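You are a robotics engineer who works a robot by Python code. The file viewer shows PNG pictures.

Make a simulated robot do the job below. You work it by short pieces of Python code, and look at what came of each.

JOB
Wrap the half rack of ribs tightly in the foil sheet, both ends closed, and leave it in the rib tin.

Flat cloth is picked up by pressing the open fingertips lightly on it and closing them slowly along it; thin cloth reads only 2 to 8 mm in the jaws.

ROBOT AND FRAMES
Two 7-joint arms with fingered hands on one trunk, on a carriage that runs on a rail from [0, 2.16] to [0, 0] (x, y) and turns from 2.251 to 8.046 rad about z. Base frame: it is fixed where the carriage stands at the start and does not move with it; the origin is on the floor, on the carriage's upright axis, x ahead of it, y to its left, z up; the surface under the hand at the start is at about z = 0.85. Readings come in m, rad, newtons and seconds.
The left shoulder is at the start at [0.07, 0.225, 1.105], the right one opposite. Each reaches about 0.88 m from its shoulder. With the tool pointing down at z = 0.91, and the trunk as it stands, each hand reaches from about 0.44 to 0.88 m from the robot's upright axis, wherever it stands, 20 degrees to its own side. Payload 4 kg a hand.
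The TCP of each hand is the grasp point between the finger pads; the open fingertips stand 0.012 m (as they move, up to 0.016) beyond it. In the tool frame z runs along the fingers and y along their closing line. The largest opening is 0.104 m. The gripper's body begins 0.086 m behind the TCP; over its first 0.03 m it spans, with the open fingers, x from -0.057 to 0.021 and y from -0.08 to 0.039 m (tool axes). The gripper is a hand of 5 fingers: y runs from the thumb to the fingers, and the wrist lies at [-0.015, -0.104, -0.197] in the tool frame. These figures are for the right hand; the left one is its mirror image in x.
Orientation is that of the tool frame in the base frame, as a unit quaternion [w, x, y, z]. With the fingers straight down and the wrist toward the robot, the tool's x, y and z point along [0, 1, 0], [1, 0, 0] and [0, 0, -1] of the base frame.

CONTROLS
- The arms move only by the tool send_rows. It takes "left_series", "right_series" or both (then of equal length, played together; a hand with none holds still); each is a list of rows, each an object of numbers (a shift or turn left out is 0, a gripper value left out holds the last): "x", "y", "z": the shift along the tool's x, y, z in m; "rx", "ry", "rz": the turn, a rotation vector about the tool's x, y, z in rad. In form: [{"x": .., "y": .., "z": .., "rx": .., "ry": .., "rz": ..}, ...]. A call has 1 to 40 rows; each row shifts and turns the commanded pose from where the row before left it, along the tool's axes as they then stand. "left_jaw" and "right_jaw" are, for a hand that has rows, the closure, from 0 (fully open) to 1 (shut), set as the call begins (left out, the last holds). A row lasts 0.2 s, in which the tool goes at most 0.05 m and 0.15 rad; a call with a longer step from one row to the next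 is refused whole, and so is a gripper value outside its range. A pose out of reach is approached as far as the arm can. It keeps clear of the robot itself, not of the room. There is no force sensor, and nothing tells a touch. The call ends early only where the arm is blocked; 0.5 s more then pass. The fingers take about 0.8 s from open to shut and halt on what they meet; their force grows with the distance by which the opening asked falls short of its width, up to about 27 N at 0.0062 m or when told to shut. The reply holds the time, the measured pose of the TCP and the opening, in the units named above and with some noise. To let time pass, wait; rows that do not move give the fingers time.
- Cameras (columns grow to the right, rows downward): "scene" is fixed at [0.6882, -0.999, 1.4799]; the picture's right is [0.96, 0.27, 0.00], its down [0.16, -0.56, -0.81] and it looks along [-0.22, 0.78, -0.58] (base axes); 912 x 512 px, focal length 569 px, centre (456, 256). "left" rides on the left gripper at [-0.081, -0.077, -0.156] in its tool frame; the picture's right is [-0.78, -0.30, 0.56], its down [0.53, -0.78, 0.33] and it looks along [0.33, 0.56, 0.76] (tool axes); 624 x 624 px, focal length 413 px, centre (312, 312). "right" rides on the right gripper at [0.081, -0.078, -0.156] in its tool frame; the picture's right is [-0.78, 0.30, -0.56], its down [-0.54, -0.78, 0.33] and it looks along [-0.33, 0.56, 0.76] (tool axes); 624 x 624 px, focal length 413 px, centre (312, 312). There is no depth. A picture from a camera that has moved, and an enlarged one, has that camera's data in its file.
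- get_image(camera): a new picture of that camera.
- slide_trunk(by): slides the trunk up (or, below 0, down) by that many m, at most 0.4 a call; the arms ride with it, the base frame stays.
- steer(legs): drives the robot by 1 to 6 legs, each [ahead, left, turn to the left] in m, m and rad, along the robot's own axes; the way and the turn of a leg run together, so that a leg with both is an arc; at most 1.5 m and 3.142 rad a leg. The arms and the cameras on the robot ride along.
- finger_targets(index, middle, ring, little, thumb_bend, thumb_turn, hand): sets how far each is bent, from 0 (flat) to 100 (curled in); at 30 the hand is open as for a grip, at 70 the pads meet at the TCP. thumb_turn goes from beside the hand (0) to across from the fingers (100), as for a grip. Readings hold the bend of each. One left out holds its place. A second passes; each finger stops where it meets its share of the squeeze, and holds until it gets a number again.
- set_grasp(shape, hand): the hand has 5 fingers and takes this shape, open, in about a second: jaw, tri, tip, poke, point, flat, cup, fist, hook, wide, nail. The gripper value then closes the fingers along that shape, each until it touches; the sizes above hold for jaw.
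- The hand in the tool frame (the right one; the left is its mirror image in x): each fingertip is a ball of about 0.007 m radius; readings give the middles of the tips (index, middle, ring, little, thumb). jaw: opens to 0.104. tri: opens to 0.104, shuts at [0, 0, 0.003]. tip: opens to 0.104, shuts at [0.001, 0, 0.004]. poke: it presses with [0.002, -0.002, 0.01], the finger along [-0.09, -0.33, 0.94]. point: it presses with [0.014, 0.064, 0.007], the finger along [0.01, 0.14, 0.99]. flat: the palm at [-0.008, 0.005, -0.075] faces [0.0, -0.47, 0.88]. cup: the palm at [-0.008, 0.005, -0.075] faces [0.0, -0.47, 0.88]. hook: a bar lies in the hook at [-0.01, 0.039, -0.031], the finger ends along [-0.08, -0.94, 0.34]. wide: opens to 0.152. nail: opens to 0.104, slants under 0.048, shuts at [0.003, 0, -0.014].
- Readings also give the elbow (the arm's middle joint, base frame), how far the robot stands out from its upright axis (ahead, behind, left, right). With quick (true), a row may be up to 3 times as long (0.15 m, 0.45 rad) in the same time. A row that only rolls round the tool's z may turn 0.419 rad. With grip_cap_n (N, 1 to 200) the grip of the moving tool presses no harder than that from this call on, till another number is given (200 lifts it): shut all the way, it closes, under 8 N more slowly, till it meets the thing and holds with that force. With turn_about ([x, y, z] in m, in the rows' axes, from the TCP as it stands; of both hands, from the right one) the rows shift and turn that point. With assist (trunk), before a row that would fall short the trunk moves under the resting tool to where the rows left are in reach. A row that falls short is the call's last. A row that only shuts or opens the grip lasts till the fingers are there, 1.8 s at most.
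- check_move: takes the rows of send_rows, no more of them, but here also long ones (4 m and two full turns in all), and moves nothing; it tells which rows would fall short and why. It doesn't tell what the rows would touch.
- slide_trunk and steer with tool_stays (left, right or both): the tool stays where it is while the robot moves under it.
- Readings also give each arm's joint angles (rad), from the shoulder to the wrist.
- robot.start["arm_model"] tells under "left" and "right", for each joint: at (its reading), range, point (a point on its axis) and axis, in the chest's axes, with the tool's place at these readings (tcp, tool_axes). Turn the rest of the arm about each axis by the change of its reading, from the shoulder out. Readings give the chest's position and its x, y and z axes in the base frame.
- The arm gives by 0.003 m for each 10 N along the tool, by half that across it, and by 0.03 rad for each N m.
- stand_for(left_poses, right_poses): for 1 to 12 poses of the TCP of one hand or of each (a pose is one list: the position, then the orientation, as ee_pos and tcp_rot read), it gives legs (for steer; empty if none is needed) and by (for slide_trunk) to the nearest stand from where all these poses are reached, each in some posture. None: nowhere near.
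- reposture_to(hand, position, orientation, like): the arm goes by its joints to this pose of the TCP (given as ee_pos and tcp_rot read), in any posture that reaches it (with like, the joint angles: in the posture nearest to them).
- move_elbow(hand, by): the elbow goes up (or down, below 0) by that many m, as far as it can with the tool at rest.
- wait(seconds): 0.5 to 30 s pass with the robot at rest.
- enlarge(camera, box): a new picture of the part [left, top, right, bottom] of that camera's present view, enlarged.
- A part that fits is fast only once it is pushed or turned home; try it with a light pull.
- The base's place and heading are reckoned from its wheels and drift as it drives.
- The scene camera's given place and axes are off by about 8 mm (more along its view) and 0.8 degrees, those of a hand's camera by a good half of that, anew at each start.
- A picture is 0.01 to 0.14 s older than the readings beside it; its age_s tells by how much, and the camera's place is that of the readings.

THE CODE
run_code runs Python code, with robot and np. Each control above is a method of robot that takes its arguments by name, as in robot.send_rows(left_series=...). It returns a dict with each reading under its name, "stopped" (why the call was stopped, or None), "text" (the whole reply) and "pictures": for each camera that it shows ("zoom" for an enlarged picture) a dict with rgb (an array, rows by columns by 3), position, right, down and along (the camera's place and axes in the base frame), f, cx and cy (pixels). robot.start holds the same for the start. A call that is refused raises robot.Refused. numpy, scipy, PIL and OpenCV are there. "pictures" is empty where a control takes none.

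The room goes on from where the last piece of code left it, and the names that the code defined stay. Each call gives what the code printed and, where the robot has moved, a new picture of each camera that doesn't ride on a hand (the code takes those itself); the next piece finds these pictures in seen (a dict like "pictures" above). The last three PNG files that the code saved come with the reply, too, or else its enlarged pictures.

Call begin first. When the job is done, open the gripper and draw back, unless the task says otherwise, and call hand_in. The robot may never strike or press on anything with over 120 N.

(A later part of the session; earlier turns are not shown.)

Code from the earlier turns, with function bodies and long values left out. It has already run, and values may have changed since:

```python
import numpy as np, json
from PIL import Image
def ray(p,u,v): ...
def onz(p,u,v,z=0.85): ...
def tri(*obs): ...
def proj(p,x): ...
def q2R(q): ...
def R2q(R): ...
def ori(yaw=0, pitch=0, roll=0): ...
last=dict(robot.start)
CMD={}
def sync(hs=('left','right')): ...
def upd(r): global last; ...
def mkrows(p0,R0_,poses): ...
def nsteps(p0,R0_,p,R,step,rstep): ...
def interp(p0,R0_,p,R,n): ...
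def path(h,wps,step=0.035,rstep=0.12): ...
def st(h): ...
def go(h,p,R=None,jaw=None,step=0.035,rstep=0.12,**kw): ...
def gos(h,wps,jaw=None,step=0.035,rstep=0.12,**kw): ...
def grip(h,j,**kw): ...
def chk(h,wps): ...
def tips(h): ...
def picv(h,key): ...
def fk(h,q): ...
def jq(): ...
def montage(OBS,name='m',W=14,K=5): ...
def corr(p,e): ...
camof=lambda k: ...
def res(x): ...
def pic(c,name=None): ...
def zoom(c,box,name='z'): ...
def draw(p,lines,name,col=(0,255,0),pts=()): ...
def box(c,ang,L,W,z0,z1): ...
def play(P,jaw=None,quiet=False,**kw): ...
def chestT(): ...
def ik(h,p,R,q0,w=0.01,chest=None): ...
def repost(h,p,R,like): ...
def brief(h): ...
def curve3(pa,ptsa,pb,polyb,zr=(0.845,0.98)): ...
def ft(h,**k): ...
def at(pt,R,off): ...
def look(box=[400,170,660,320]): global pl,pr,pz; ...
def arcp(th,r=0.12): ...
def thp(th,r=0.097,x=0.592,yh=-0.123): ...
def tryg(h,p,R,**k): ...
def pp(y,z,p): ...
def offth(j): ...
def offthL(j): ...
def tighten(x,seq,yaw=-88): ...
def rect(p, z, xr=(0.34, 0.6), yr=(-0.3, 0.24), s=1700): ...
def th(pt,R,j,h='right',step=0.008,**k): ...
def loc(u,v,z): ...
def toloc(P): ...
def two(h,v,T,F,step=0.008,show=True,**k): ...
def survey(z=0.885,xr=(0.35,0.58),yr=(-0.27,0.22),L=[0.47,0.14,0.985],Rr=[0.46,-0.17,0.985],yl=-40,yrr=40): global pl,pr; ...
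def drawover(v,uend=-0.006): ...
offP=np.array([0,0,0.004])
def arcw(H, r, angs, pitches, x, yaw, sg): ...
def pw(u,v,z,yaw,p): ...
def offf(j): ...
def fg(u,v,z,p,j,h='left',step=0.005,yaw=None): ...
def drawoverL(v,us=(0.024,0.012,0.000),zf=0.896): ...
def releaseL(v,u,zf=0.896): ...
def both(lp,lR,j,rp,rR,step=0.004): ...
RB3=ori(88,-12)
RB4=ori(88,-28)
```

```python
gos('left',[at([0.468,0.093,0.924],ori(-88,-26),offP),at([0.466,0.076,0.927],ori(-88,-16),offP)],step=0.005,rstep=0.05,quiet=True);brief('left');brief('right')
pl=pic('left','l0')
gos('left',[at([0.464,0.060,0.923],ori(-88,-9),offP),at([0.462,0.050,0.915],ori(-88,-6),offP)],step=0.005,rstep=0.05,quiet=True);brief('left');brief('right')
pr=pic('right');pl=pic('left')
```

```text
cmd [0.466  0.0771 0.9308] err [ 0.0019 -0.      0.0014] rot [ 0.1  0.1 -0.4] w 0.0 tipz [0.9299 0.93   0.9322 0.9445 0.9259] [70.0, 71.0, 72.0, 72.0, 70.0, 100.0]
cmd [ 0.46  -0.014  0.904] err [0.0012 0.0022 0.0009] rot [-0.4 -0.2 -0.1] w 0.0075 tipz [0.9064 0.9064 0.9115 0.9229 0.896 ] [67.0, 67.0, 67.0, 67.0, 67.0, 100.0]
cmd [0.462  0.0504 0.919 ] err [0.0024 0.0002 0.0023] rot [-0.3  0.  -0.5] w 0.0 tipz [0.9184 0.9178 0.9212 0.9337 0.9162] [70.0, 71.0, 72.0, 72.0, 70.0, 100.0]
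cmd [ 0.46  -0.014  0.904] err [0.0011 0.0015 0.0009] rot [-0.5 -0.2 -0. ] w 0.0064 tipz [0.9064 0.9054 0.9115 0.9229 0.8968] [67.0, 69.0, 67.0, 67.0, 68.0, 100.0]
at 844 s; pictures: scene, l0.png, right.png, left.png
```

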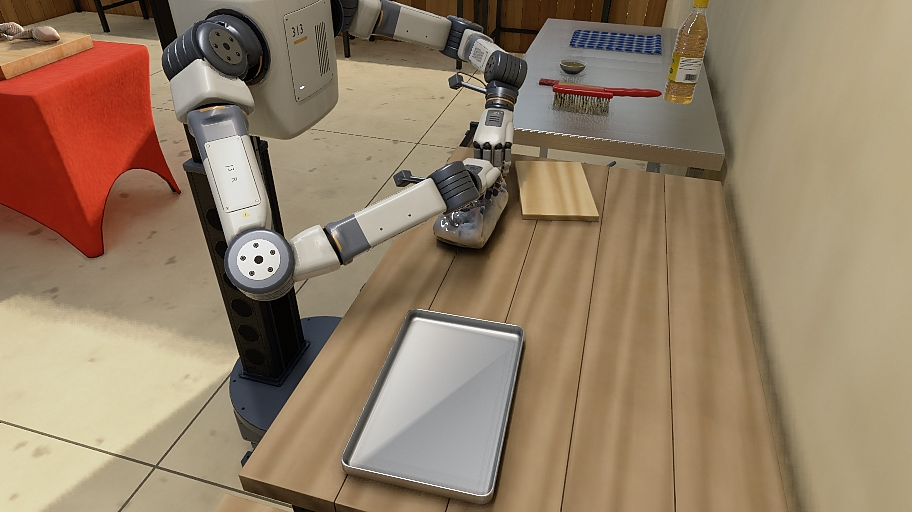

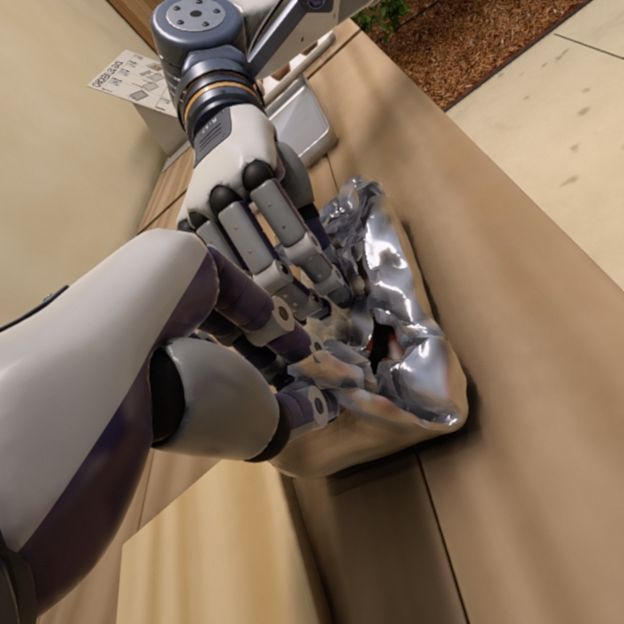

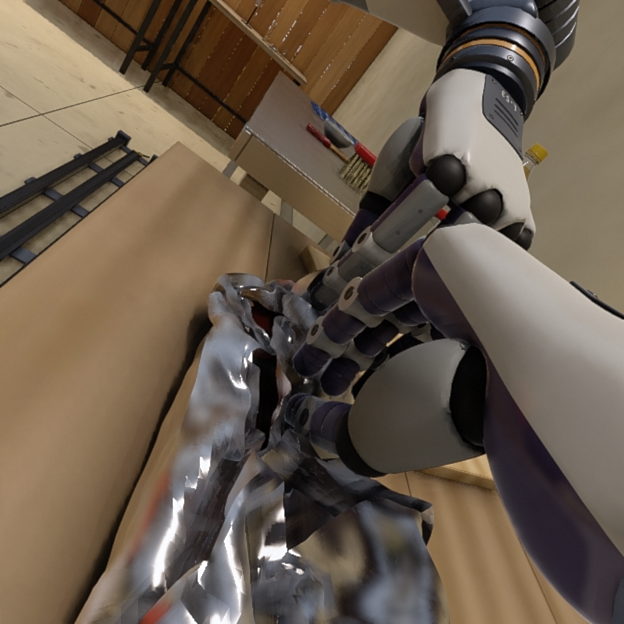

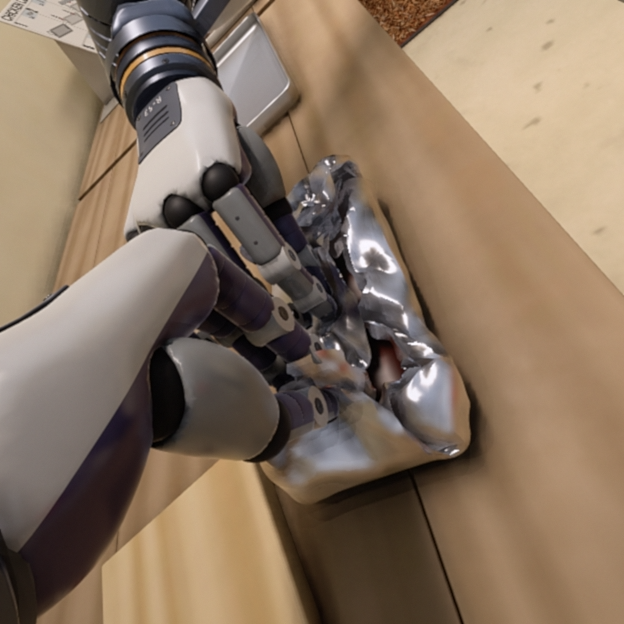

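```python
gos('left',[at([0.452,0.049,0.918],ori(-88,-6),offP)],step=0.004,rstep=0.05,quiet=True);brief('left')
pl=pic('left','l0')
go('right',[0.461,-0.016,0.93],RB4,step=0.008,quiet=True)
go('right',[0.465,-0.10,0.965],RB4,step=0.03,quiet=True)
th([0.452,0.056,0.917],ori(-88,-14),0.8,h='left',jaw=0.8,rstep=0.08,grip_cap_n=10)
th([0.452,0.055,0.913],ori(-88,-28),0.62,h='left',jaw=0.62,rstep=0.08)
th([0.452,0.053,0.907],ori(-88,-36),0.5,h='left',jaw=0.5,rstep=0.08,step=0.005)
pr=pic('right');pl=pic('left')
```

```text
cmd [0.452  0.0494 0.922 ] err [0.0025 0.0006 0.0027] rot [ 0.   0.  -0.3] w 0.0 tipz [0.9218 0.9211 0.9246 0.9371 0.9197] [70.0, 71.0, 72.0, 72.0, 70.0, 100.0]
[0.4529 0.0581 0.9172] [62.0, 100.0] [0.0013 0.0001 0.0012]
[0.4537 0.0572 0.915 ] [55.0, 100.0] [0.0018 0.0011 0.0026]
[0.4542 0.0533 0.9082] [50.0, 100.0] [0.0028 0.     0.0008]
at 851 s; pictures: scene, l0.png, right.png, left.png
```

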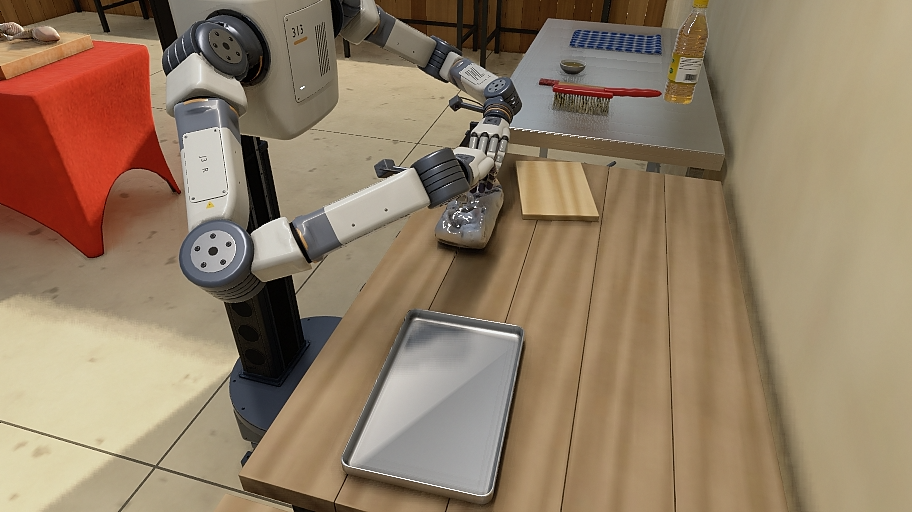

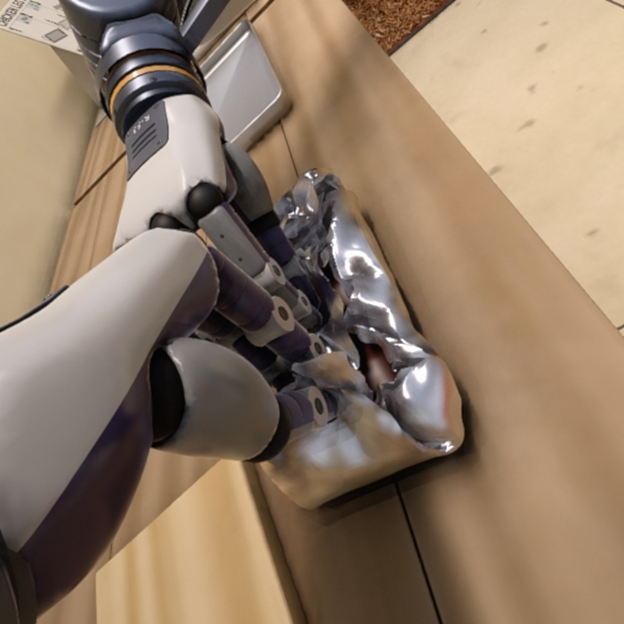

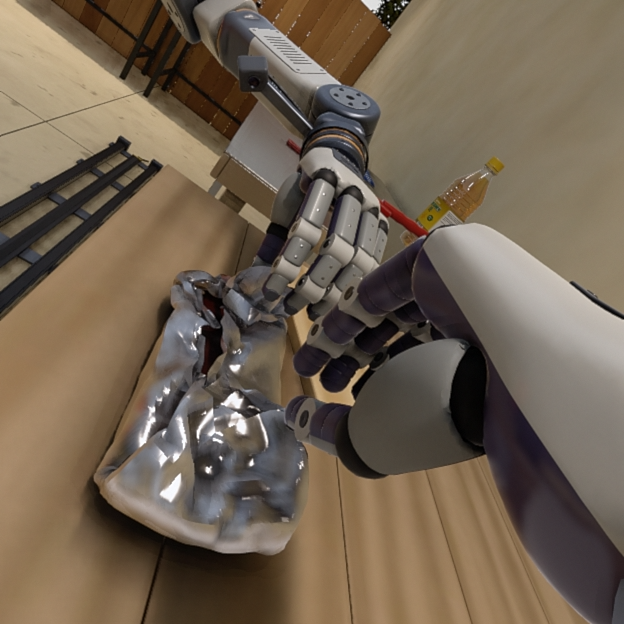

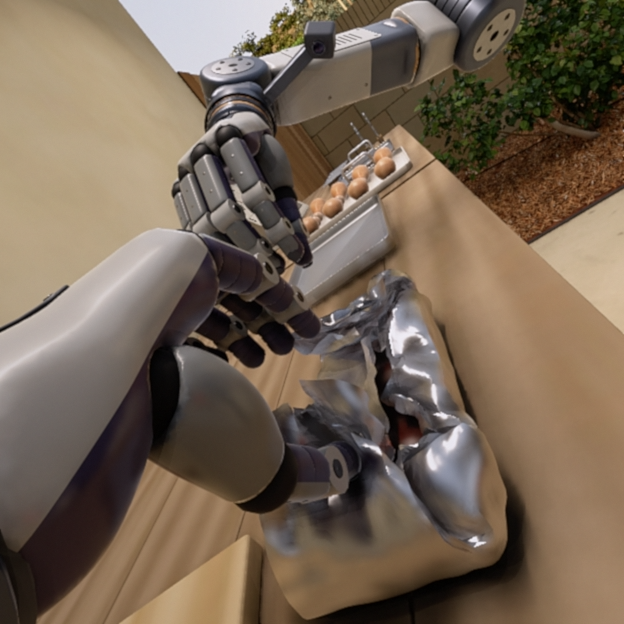

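```python
th([0.452,0.056,0.945],ori(-88,-36),0.5,h='left',step=0.008)
pl=pic('left','l0')
survey(z=0.897,L=[0.46,0.12,1.0],Rr=[0.46,-0.15,0.99],yl=-38,yrr=38,xr=(0.37,0.55),yr=(-0.17,0.14))
def rect2(z=0.897,xr=(0.37,0.55),yr=(-0.17,0.14),s=3000):
    Image.fromarray(np.vstack([rect(pl,z,xr=xr,yr=yr,s=s),rect(pr,z,xr=xr,yr=yr,s=s)])).save('rect.png')
rect2()
```

```text
[0.4531 0.0582 0.9466] [50.0, 100.0] [0.0018 0.0009 0.0024]
at 855 s; pictures: scene, left.png, right.png, rect.png
```

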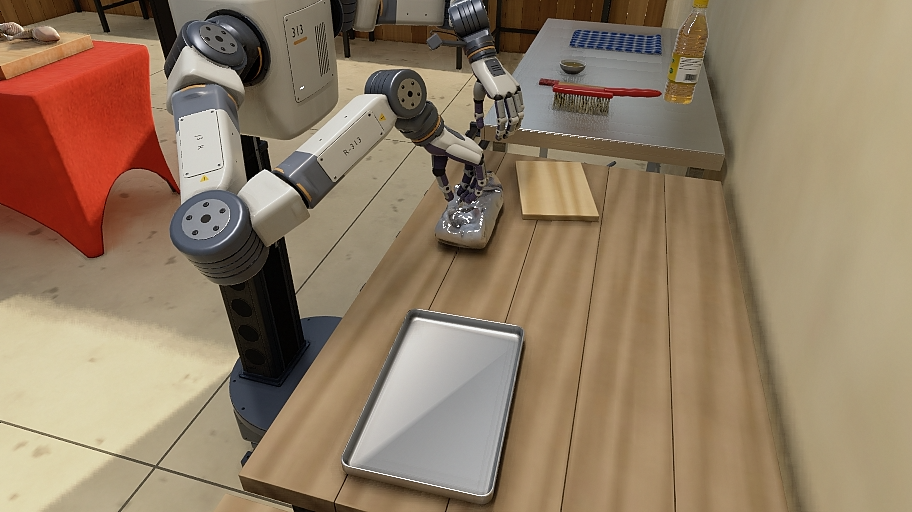

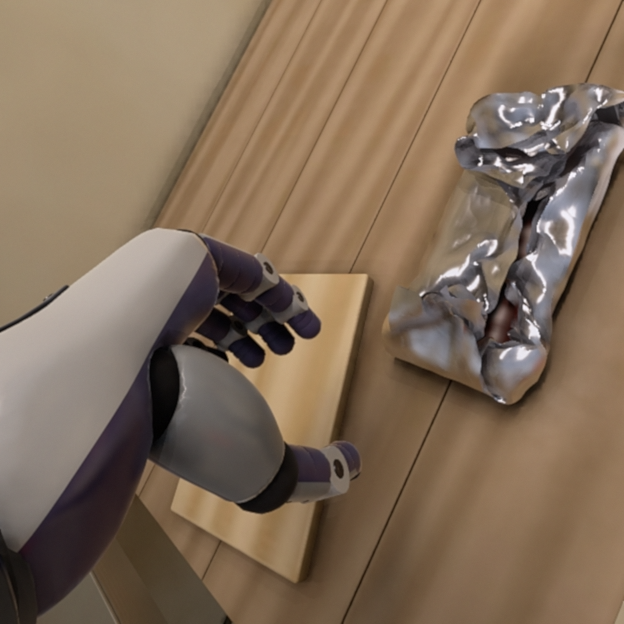

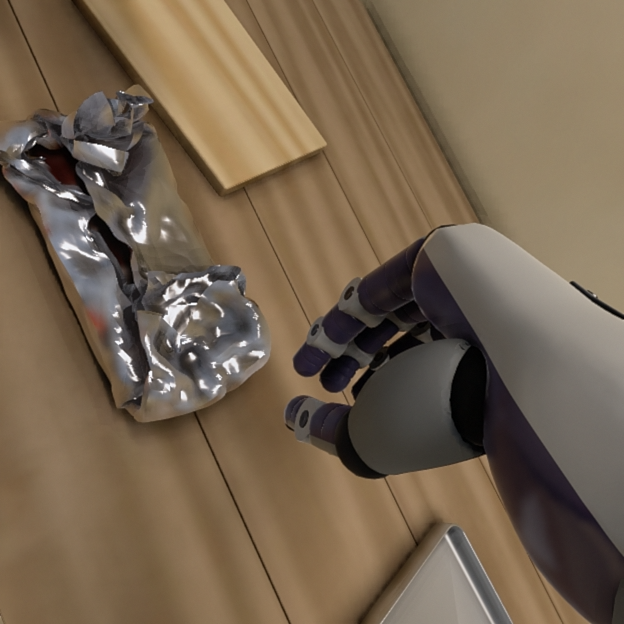

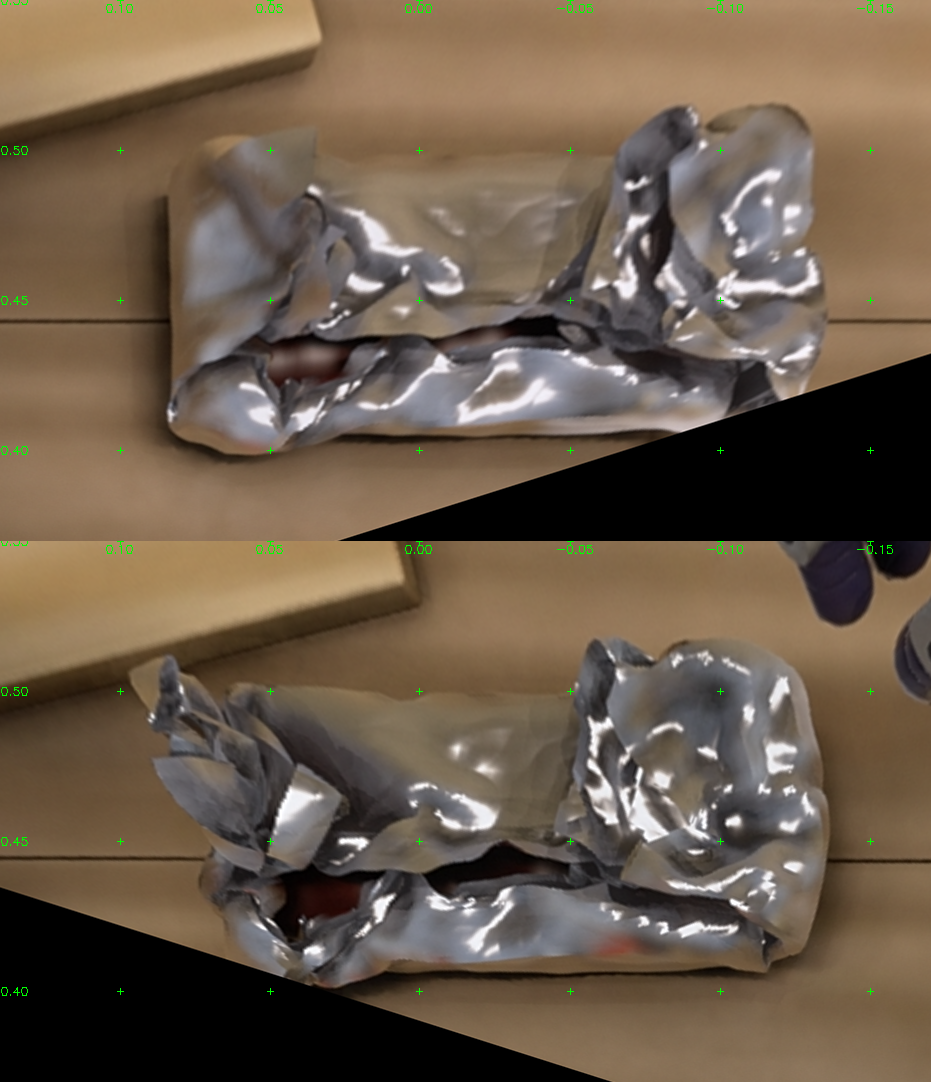

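```python
PC=np.array([0.459,-0.025]);PY=1
go('right',[0.47,-0.20,0.99],ori(65,-10),quiet=True)
def stroke(v,T0=-0.068,seq=((-0.052,0.887),(-0.042,0.893),(-0.031,0.897),(-0.022,0.898)),h='left'):
    two(h,v,(T0,0.955),(0.052,0.94),step=0.03,grip_cap_n=10,show=False)
    two(h,v,(T0+0.008,0.925),(0.060,0.91),step=0.015,show=False) if False else None
    return
# open wider than jaw allows: come down offset, thumb first clear of the bulge
two('left',0.062,(-0.060,0.960),(0.060,0.945),step=0.03,grip_cap_n=10)
two('left',0.062,(-0.060,0.905),(0.060,0.888),step=0.012)
pl=pic('left');zr=zoom('right',[40,40,340,340],'zr')
```

```text
j0.00 p7 [[0.0561, 0.0571, 0.9436], [0.0589, 0.0725, 0.9425], [0.0607, 0.0903, 0.9474], [-0.0578, 0.062, 0.961]] [32.0, 30.0, 30.0, 30.0, 35.0, 97.0]
j0.00 p8 [[0.0581, 0.0565, 0.8886], [0.0609, 0.0719, 0.8875], [0.0628, 0.0897, 0.8923], [-0.0555, 0.0615, 0.9079]] [31.0, 30.0, 30.0, 30.0, 35.0, 97.0]
at 861 s; pictures: scene, left.png, zr.png
```

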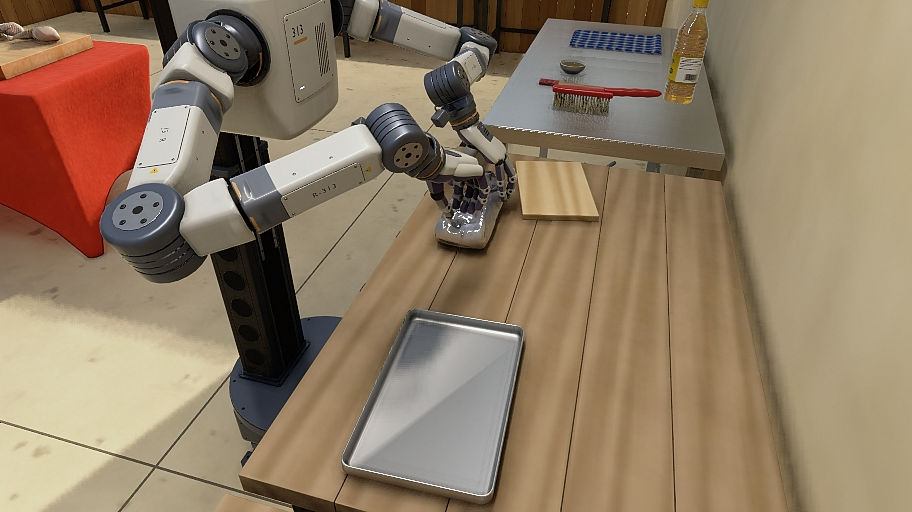

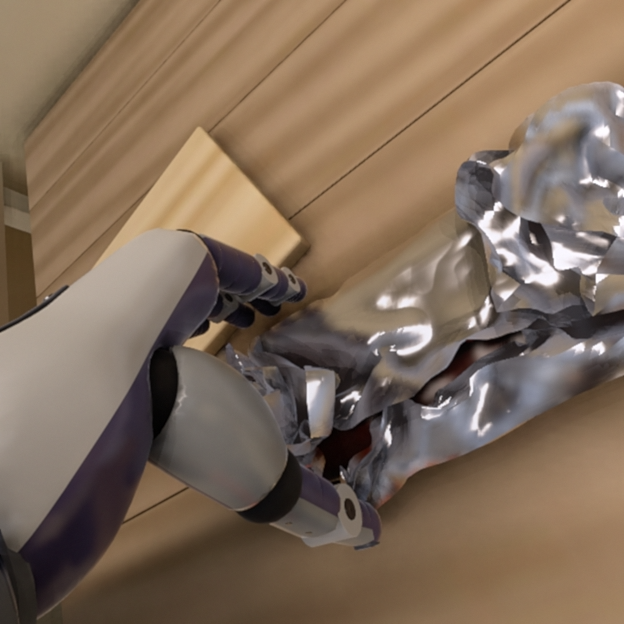

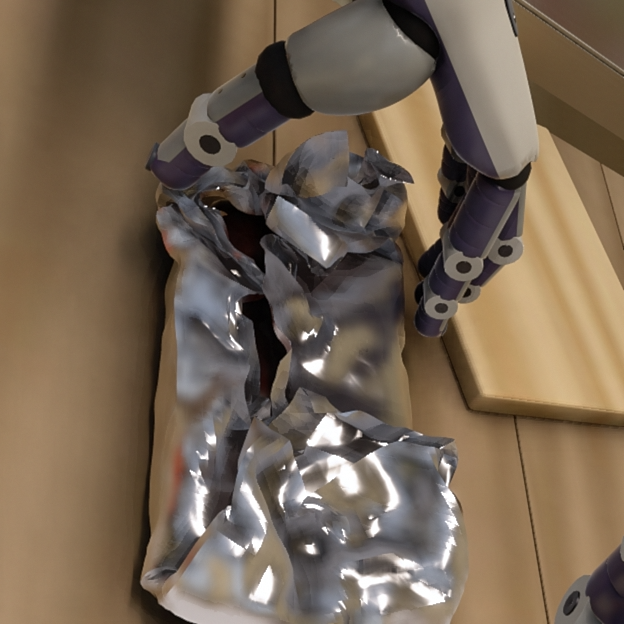

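```python
go('left',CMD['left'][0]+[-0.003,0,0.02],quiet=True)
upd(robot.set_grasp(shape='wide',hand='left'))
def twoW(h,v,T,F,step=0.008,show=True,**k):
    du=F[0]-T[0];dz=F[1]-T[1];s=np.hypot(du,dz);j=float(np.clip(1-(s-0.014)/0.152,0,1));p=-np.degrees(np.arctan2(dz,du))
    zo=np.interp(s,[0.11,0.127,0.135,0.166],[0.003,0.001,-0.002,-0.013])
    go(h,*at(loc(T[0],v,T[1]),ori(PY,p),np.array([0,-s/2,zo])),jaw=j,step=step,rstep=0.09,quiet=True,**k)
    if show:print('j%.2f p%.0f'%(j,p),toloc(tips(h))[[0,1,2,4]].tolist(),last[h+'_bend'])
twoW('left',0.060,(-0.072,0.92),(0.060,0.905),step=0.012)
twoW('left',0.060,(-0.072,0.884),(0.060,0.868),step=0.01)
twoW('left',0.060,(-0.056,0.886),(0.054,0.868),step=0.005)
zr=zoom('right',[40,40,340,340],'z0')
twoW('left',0.060,(-0.044,0.892),(0.053,0.868),step=0.005)
pl=pic('left');zr=zoom('right',[40,40,340,340],'zr')
```

```text
j0.22 p6 [[0.0617, 0.055, 0.9074], [0.0624, 0.0708, 0.9052], [0.0632, 0.0882, 0.9106], [-0.0707, 0.0592, 0.9249]] [26.0, 26.0, 25.0, 21.0, 3.0, 100.0]
j0.22 p7 [[0.0605, 0.0539, 0.869], [0.0603, 0.0699, 0.8666], [0.062, 0.0869, 0.8709], [-0.0717, 0.0591, 0.8874]] [27.0, 26.0, 25.0, 21.0, 6.0, 98.0]
j0.36 p9 [[0.0555, 0.0536, 0.8675], [0.0552, 0.0701, 0.8678], [0.0552, 0.0866, 0.8713], [-0.0578, 0.0596, 0.8887]] [32.0, 32.0, 33.0, 34.0, 32.0, 97.0]
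j0.43 p14 [[0.0514, 0.0534, 0.868], [0.0516, 0.0709, 0.869], [0.0501, 0.0864, 0.8734], [-0.0382, 0.059, 0.8906]] [39.0, 39.0, 41.0, 43.0, 34.0, 98.0]
at 870 s; pictures: scene, z0.png, left.png, zr.png
```

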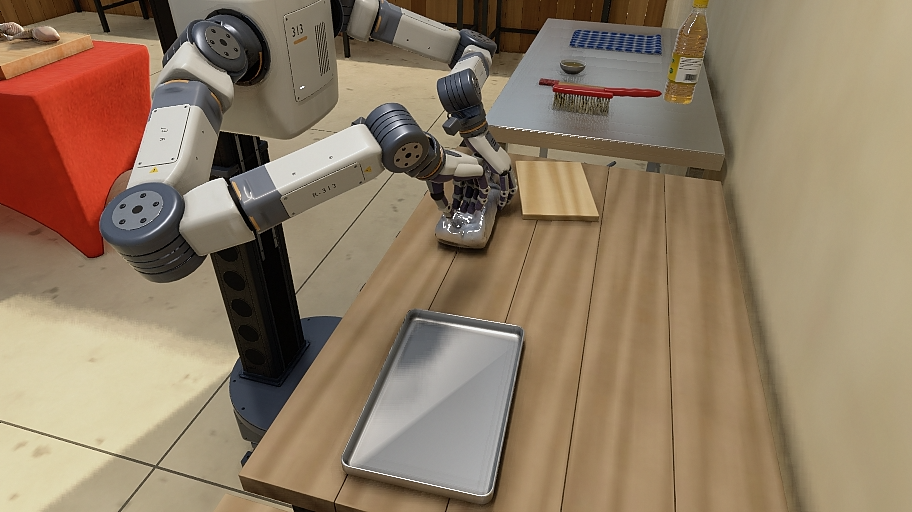

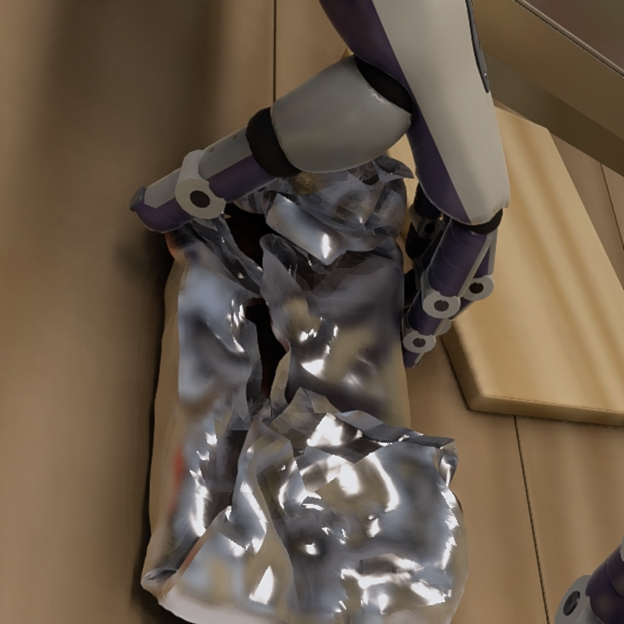

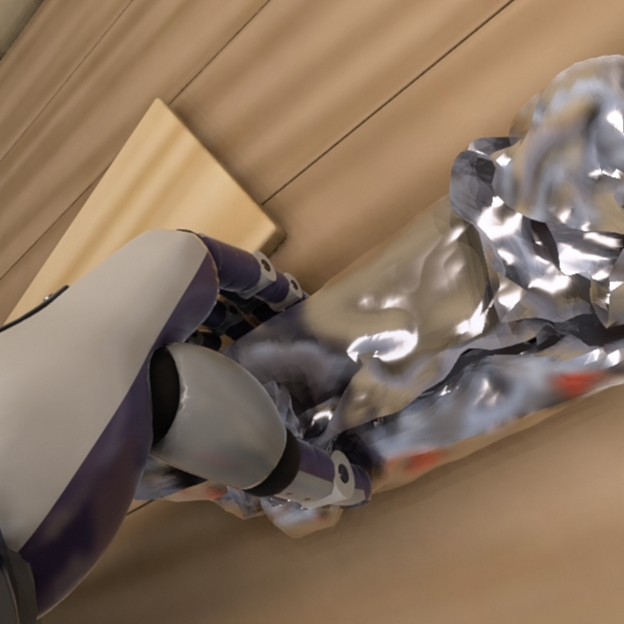

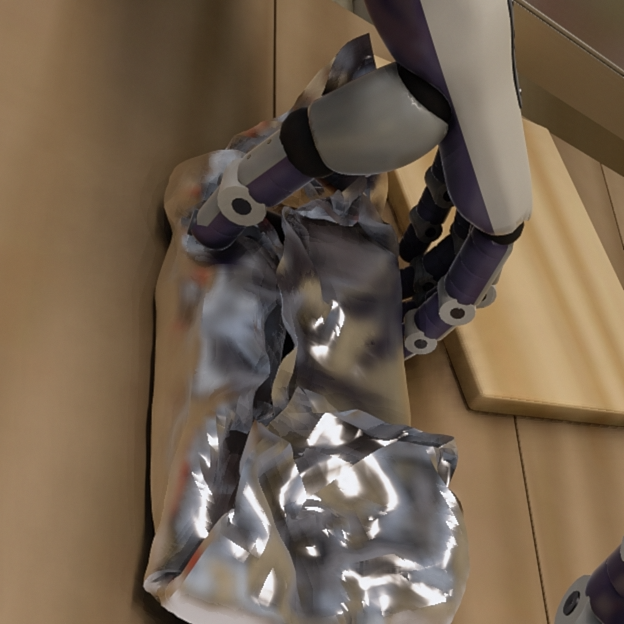

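```python
twoW('left',0.060,(-0.050,0.900),(0.058,0.872),step=0.004)
twoW('left',0.060,(-0.062,0.915),(0.062,0.89),step=0.006)
zr=zoom('right',[40,20,340,320],'z0')
twoW('left',0.060,(-0.066,0.975),(0.062,0.965),step=0.012)
pl=pic('left');zr=zoom('right',[40,20,340,320],'zr')
```

```text
j0.36 p15 [[0.0563, 0.0538, 0.8721], [0.0594, 0.0715, 0.8717], [0.0599, 0.0886, 0.8734], [-0.0481, 0.0595, 0.9016]] [34.0, 32.0, 33.0, 33.0, 32.0, 98.0]
j0.26 p11 [[0.0581, 0.0543, 0.8895], [0.0638, 0.0711, 0.8905], [0.0646, 0.0878, 0.8938], [-0.0607, 0.0587, 0.9179]] [30.0, 28.0, 27.0, 26.0, 38.0, 97.0]
j0.25 p4 [[0.064, 0.0535, 0.9647], [0.0657, 0.0708, 0.9645], [0.0654, 0.0869, 0.9684], [-0.0627, 0.0585, 0.9788]] [27.0, 27.0, 27.0, 25.0, 16.0, 97.0]
at 876 s; pictures: scene, z0.png, left.png, zr.png
```

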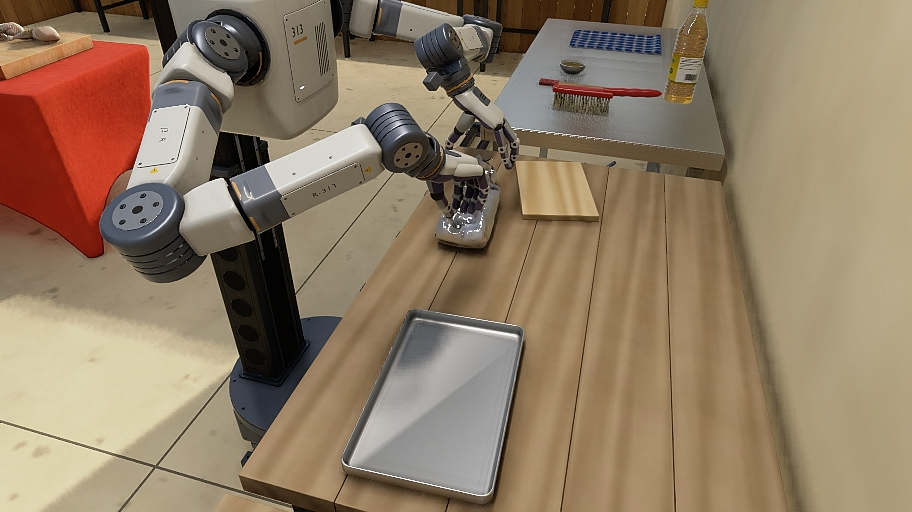

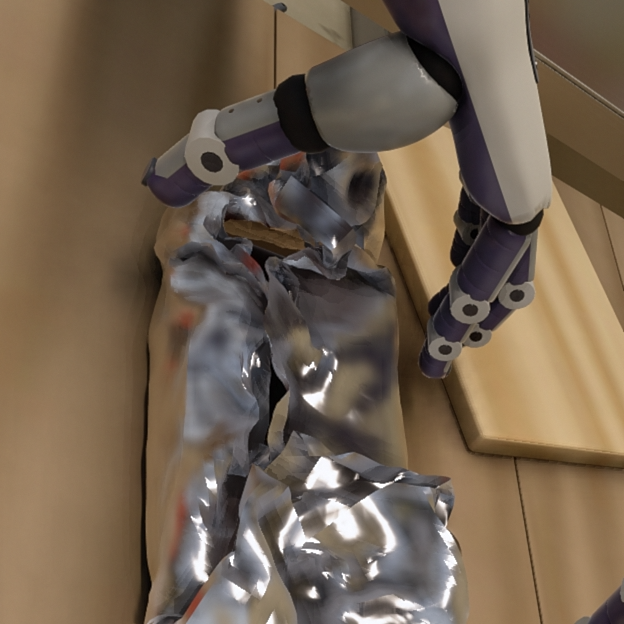

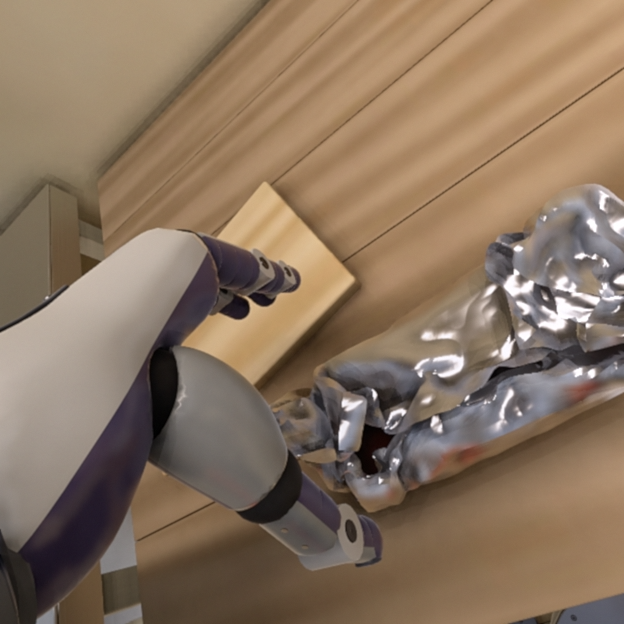

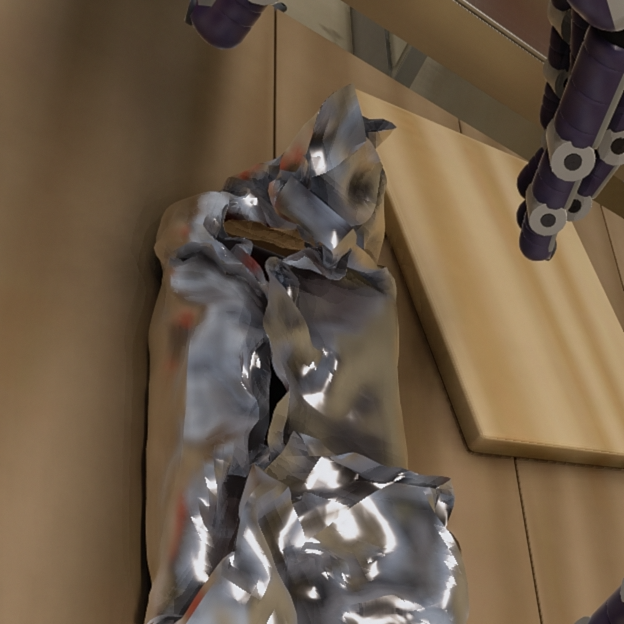

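```python
upd(robot.set_grasp(shape='jaw',hand='left'))
survey(z=0.897,L=[0.46,0.12,1.01],Rr=[0.46,-0.14,0.99],yl=-38,yrr=38);rect2()
```

```text
at 879 s; pictures: scene, left.png, right.png, rect.png
```

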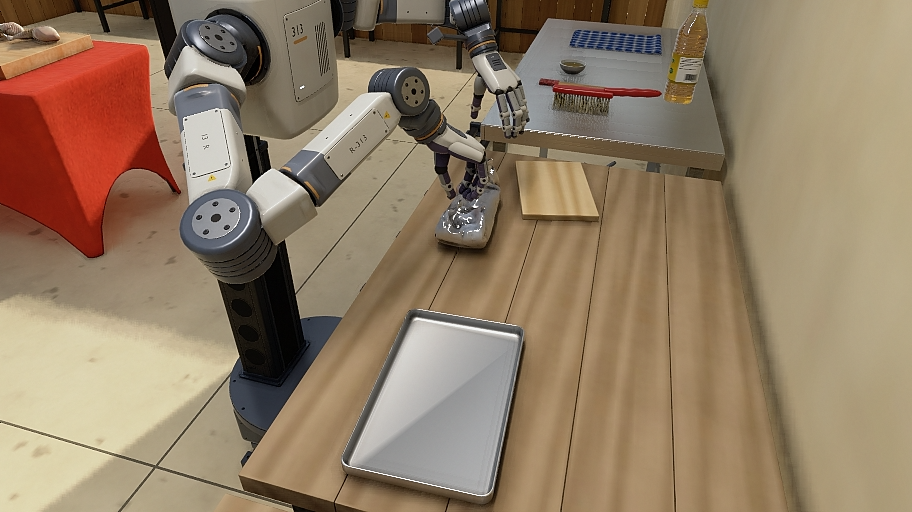

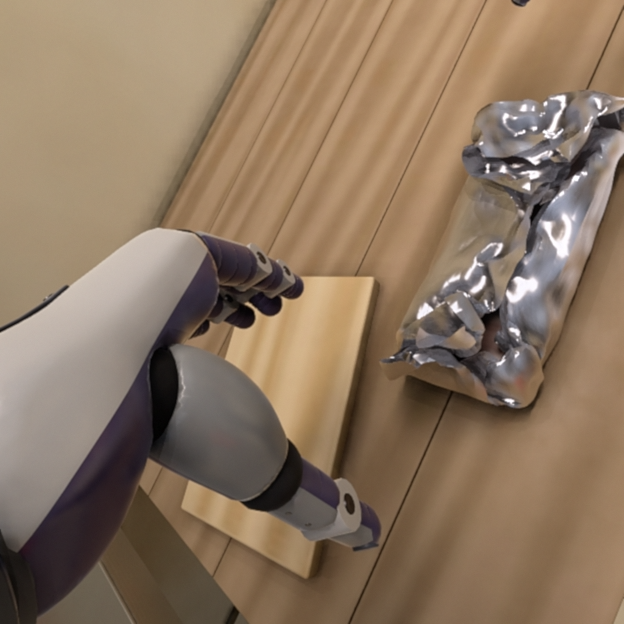

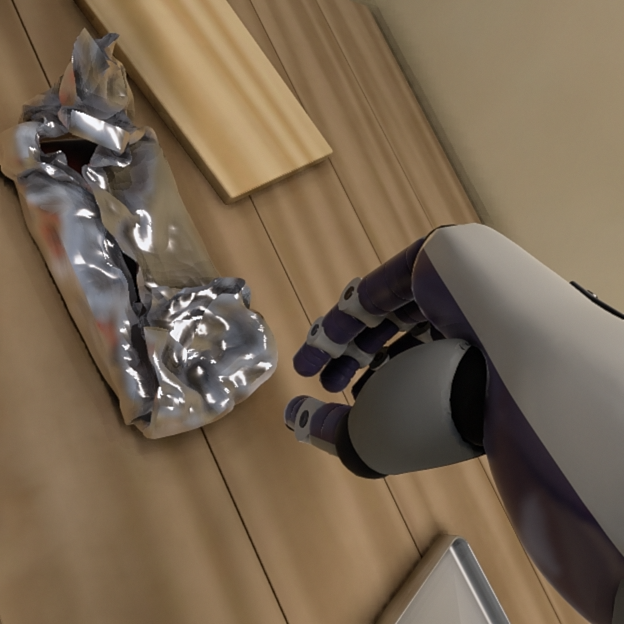

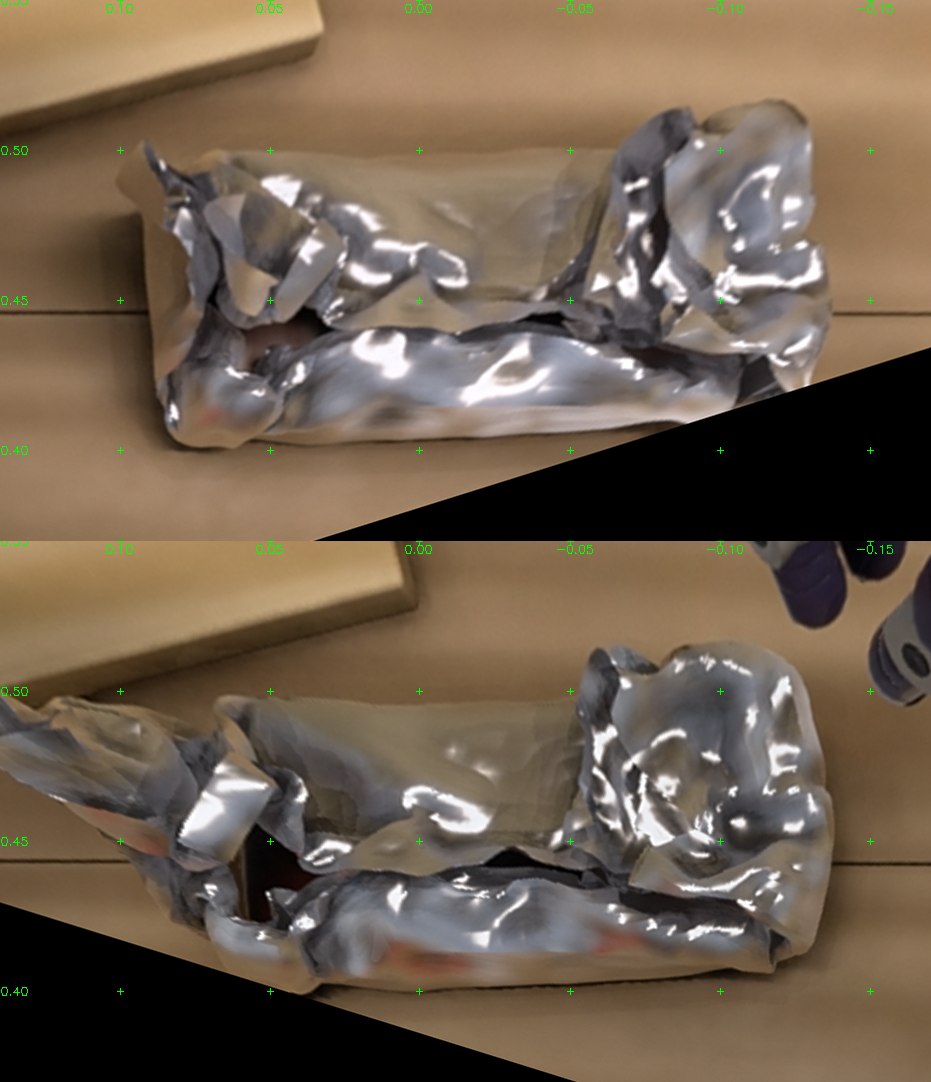

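```python
for a,b in [((383,362),(118,35)),((390,380),(83,28)),((520,407),(18,125)),((397,338),(150,127))]:
    print(a,b,tri((pl,*a),(pr,*b)))
PC=np.array([0.458,-0.025]);PY=2
RB4=ori(88,-28)
go('right',[0.474,-0.022,0.94],RB4,step=0.03,quiet=True)
go('right',[0.470,-0.022,0.914],RB4,step=0.008,quiet=True)
go('right',[0.460,-0.022,0.906],RB4,step=0.005,quiet=True);brief('right')
RP=ori(-95,-12)
go('left',[0.466,0.135,0.985],RP,jaw=0.92,quiet=True)
go('left',[0.466,0.130,0.922],RP,step=0.015,quiet=True);print(tips('left'))
pr=pic('right');pl=pic('left')
```

```text
(383, 362) (118, 35) (array([0.4745, 0.0938, 0.9454]), [0.0001, 0.0001])
(390, 380) (83, 28) (array([0.4626, 0.1019, 0.9411]), [0.0042, 0.0042])
(520, 407) (18, 125) (array([0.415 , 0.0814, 0.8811]), [0.0055, 0.0055])
(397, 338) (150, 127) (array([0.4994, 0.0711, 0.8936]), [0.0005, 0.0005])
cmd [ 0.46  -0.022  0.906] err [ 0.0016  0.0018 -0.0004] rot [-0.5 -0.4 -0.2] w 0.0068 tipz [0.9071 0.9086 0.9123 0.9238 0.8976] [67.0, 66.0, 67.0, 67.0, 67.0, 100.0]
[[0.461  0.115  0.9215]
 [0.4779 0.1144 0.9217]
 [0.4949 0.1125 0.9249]
 [0.5096 0.1121 0.9372]
 [0.469  0.1374 0.9177]]
at 889 s; pictures: scene, right.png, left.png
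```

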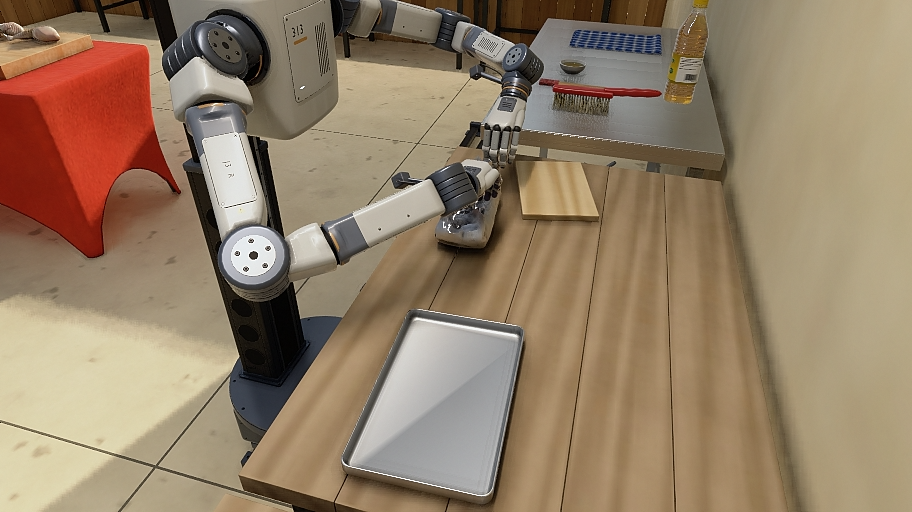

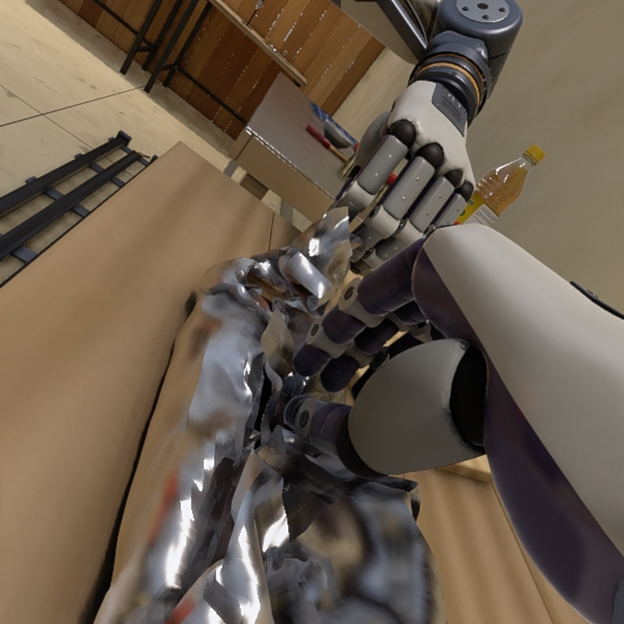

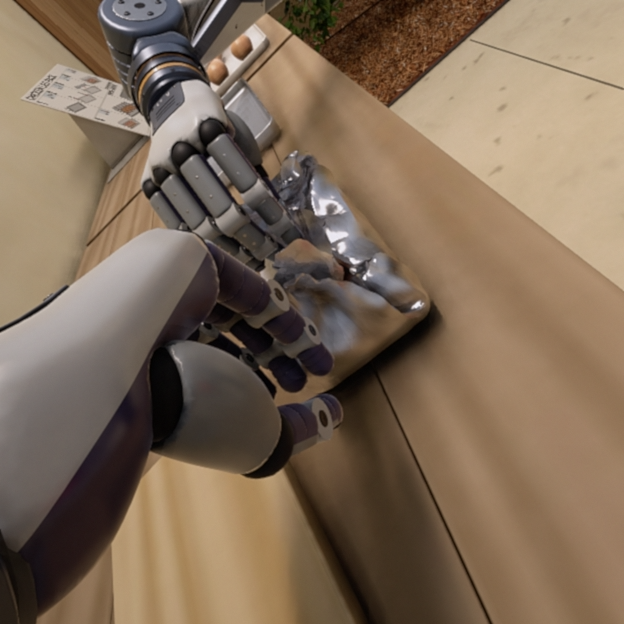

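```python
gos('left',[([0.460,0.098,0.924],RP),([0.452,0.076,0.921],RP)],step=0.006,quiet=True)
pl=pic('left','l0')
gos('left',[([0.446,0.062,0.913],RP),([0.444,0.058,0.907],RP)],step=0.004,quiet=True);brief('left');brief('right')
pr=pic('right');pl=pic('left')
```

```text
cmd [0.444 0.058 0.907] err [ 0.0021 -0.0017  0.0011] rot [-0.1 -0.1 -0.4] w 0.0089 tipz [0.9062 0.9079 0.9098 0.9222 0.9025] [67.0, 67.0, 67.0, 67.0, 67.0, 100.0]
cmd [ 0.46  -0.022  0.906] err [0.0012 0.0024 0.0004] rot [-0.5 -0.4 -0.2] w 0.0068 tipz [0.9079 0.9094 0.9131 0.9246 0.8984] [67.0, 66.0, 67.0, 67.0, 67.0, 100.0]
at 894 s; pictures: scene, l0.png, right.png, left.png
```

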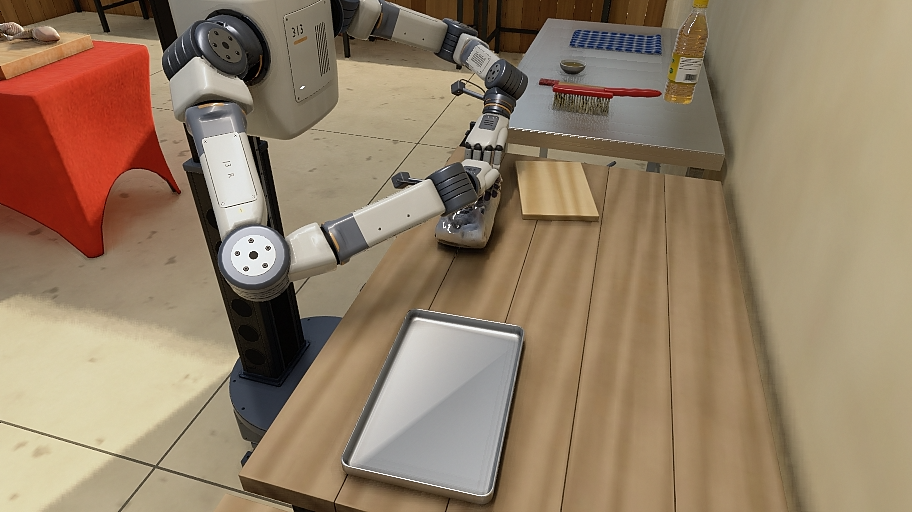

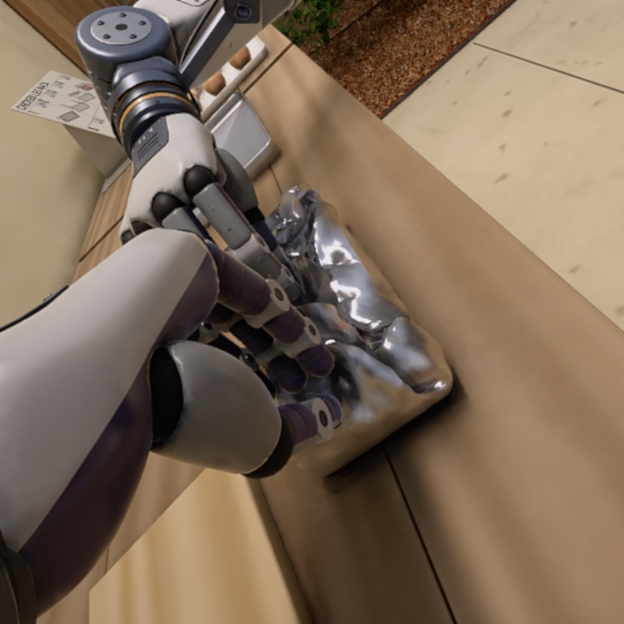

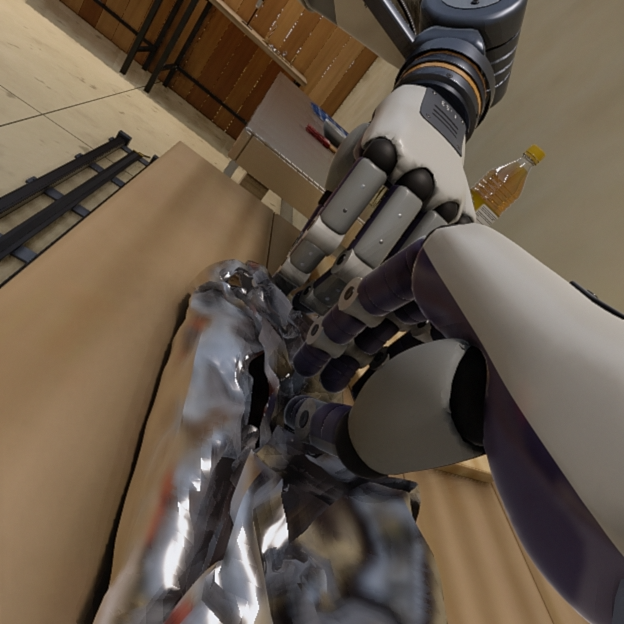

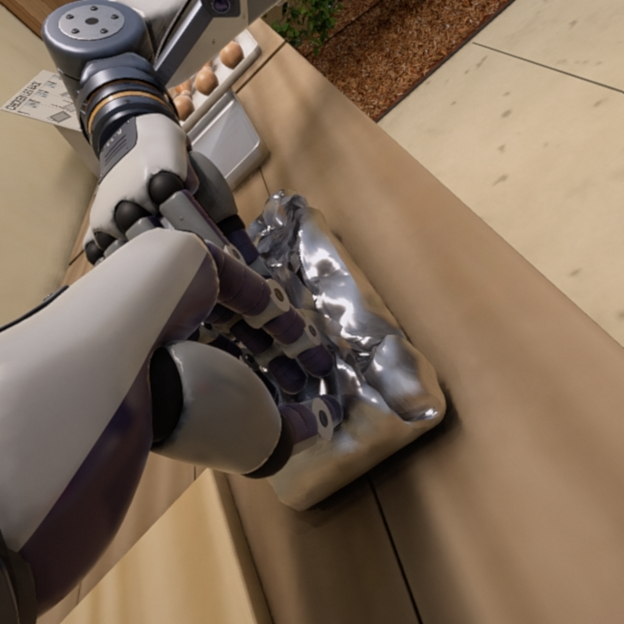

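```python
brief('left'); brief('right')
go('left',[0.444,0.056,0.9035],RP,step=0.002,quiet=True);brief('left')
go('left',[0.444,0.058,0.94],RP,step=0.007,quiet=True)
go('right',[0.461,-0.024,0.935],RB4,step=0.008,quiet=True)
pl=pic('left','l0')
go('right',[0.461,-0.08,0.97],RB4,step=0.03,quiet=True)
survey(z=0.897,L=[0.46,0.12,1.0],Rr=[0.46,-0.14,0.99],yl=-38,yrr=38);rect2()
```

```text
cmd [0.444 0.058 0.907] err [ 0.0021 -0.0017  0.0011] rot [-0.1 -0.1 -0.4] w 0.0089 tipz [0.9062 0.9079 0.9098 0.9222 0.9025] [67.0, 67.0, 67.0, 67.0, 67.0, 100.0]
cmd [ 0.46  -0.022  0.906] err [0.0012 0.0024 0.0004] rot [-0.5 -0.4 -0.2] w 0.0068 tipz [0.9079 0.9094 0.9131 0.9246 0.8984] [67.0, 66.0, 67.0, 67.0, 67.0, 100.0]
cmd [0.444  0.056  0.9035] err [ 0.0018 -0.0016  0.0021] rot [-0.1 -0.1 -0.4] w 0.0084 tipz [0.9037 0.9039 0.9073 0.9197 0.9   ] [67.0, 67.0, 67.0, 67.0, 66.0, 100.0]
at 900 s; pictures: scene, left.png, right.png, rect.png
```

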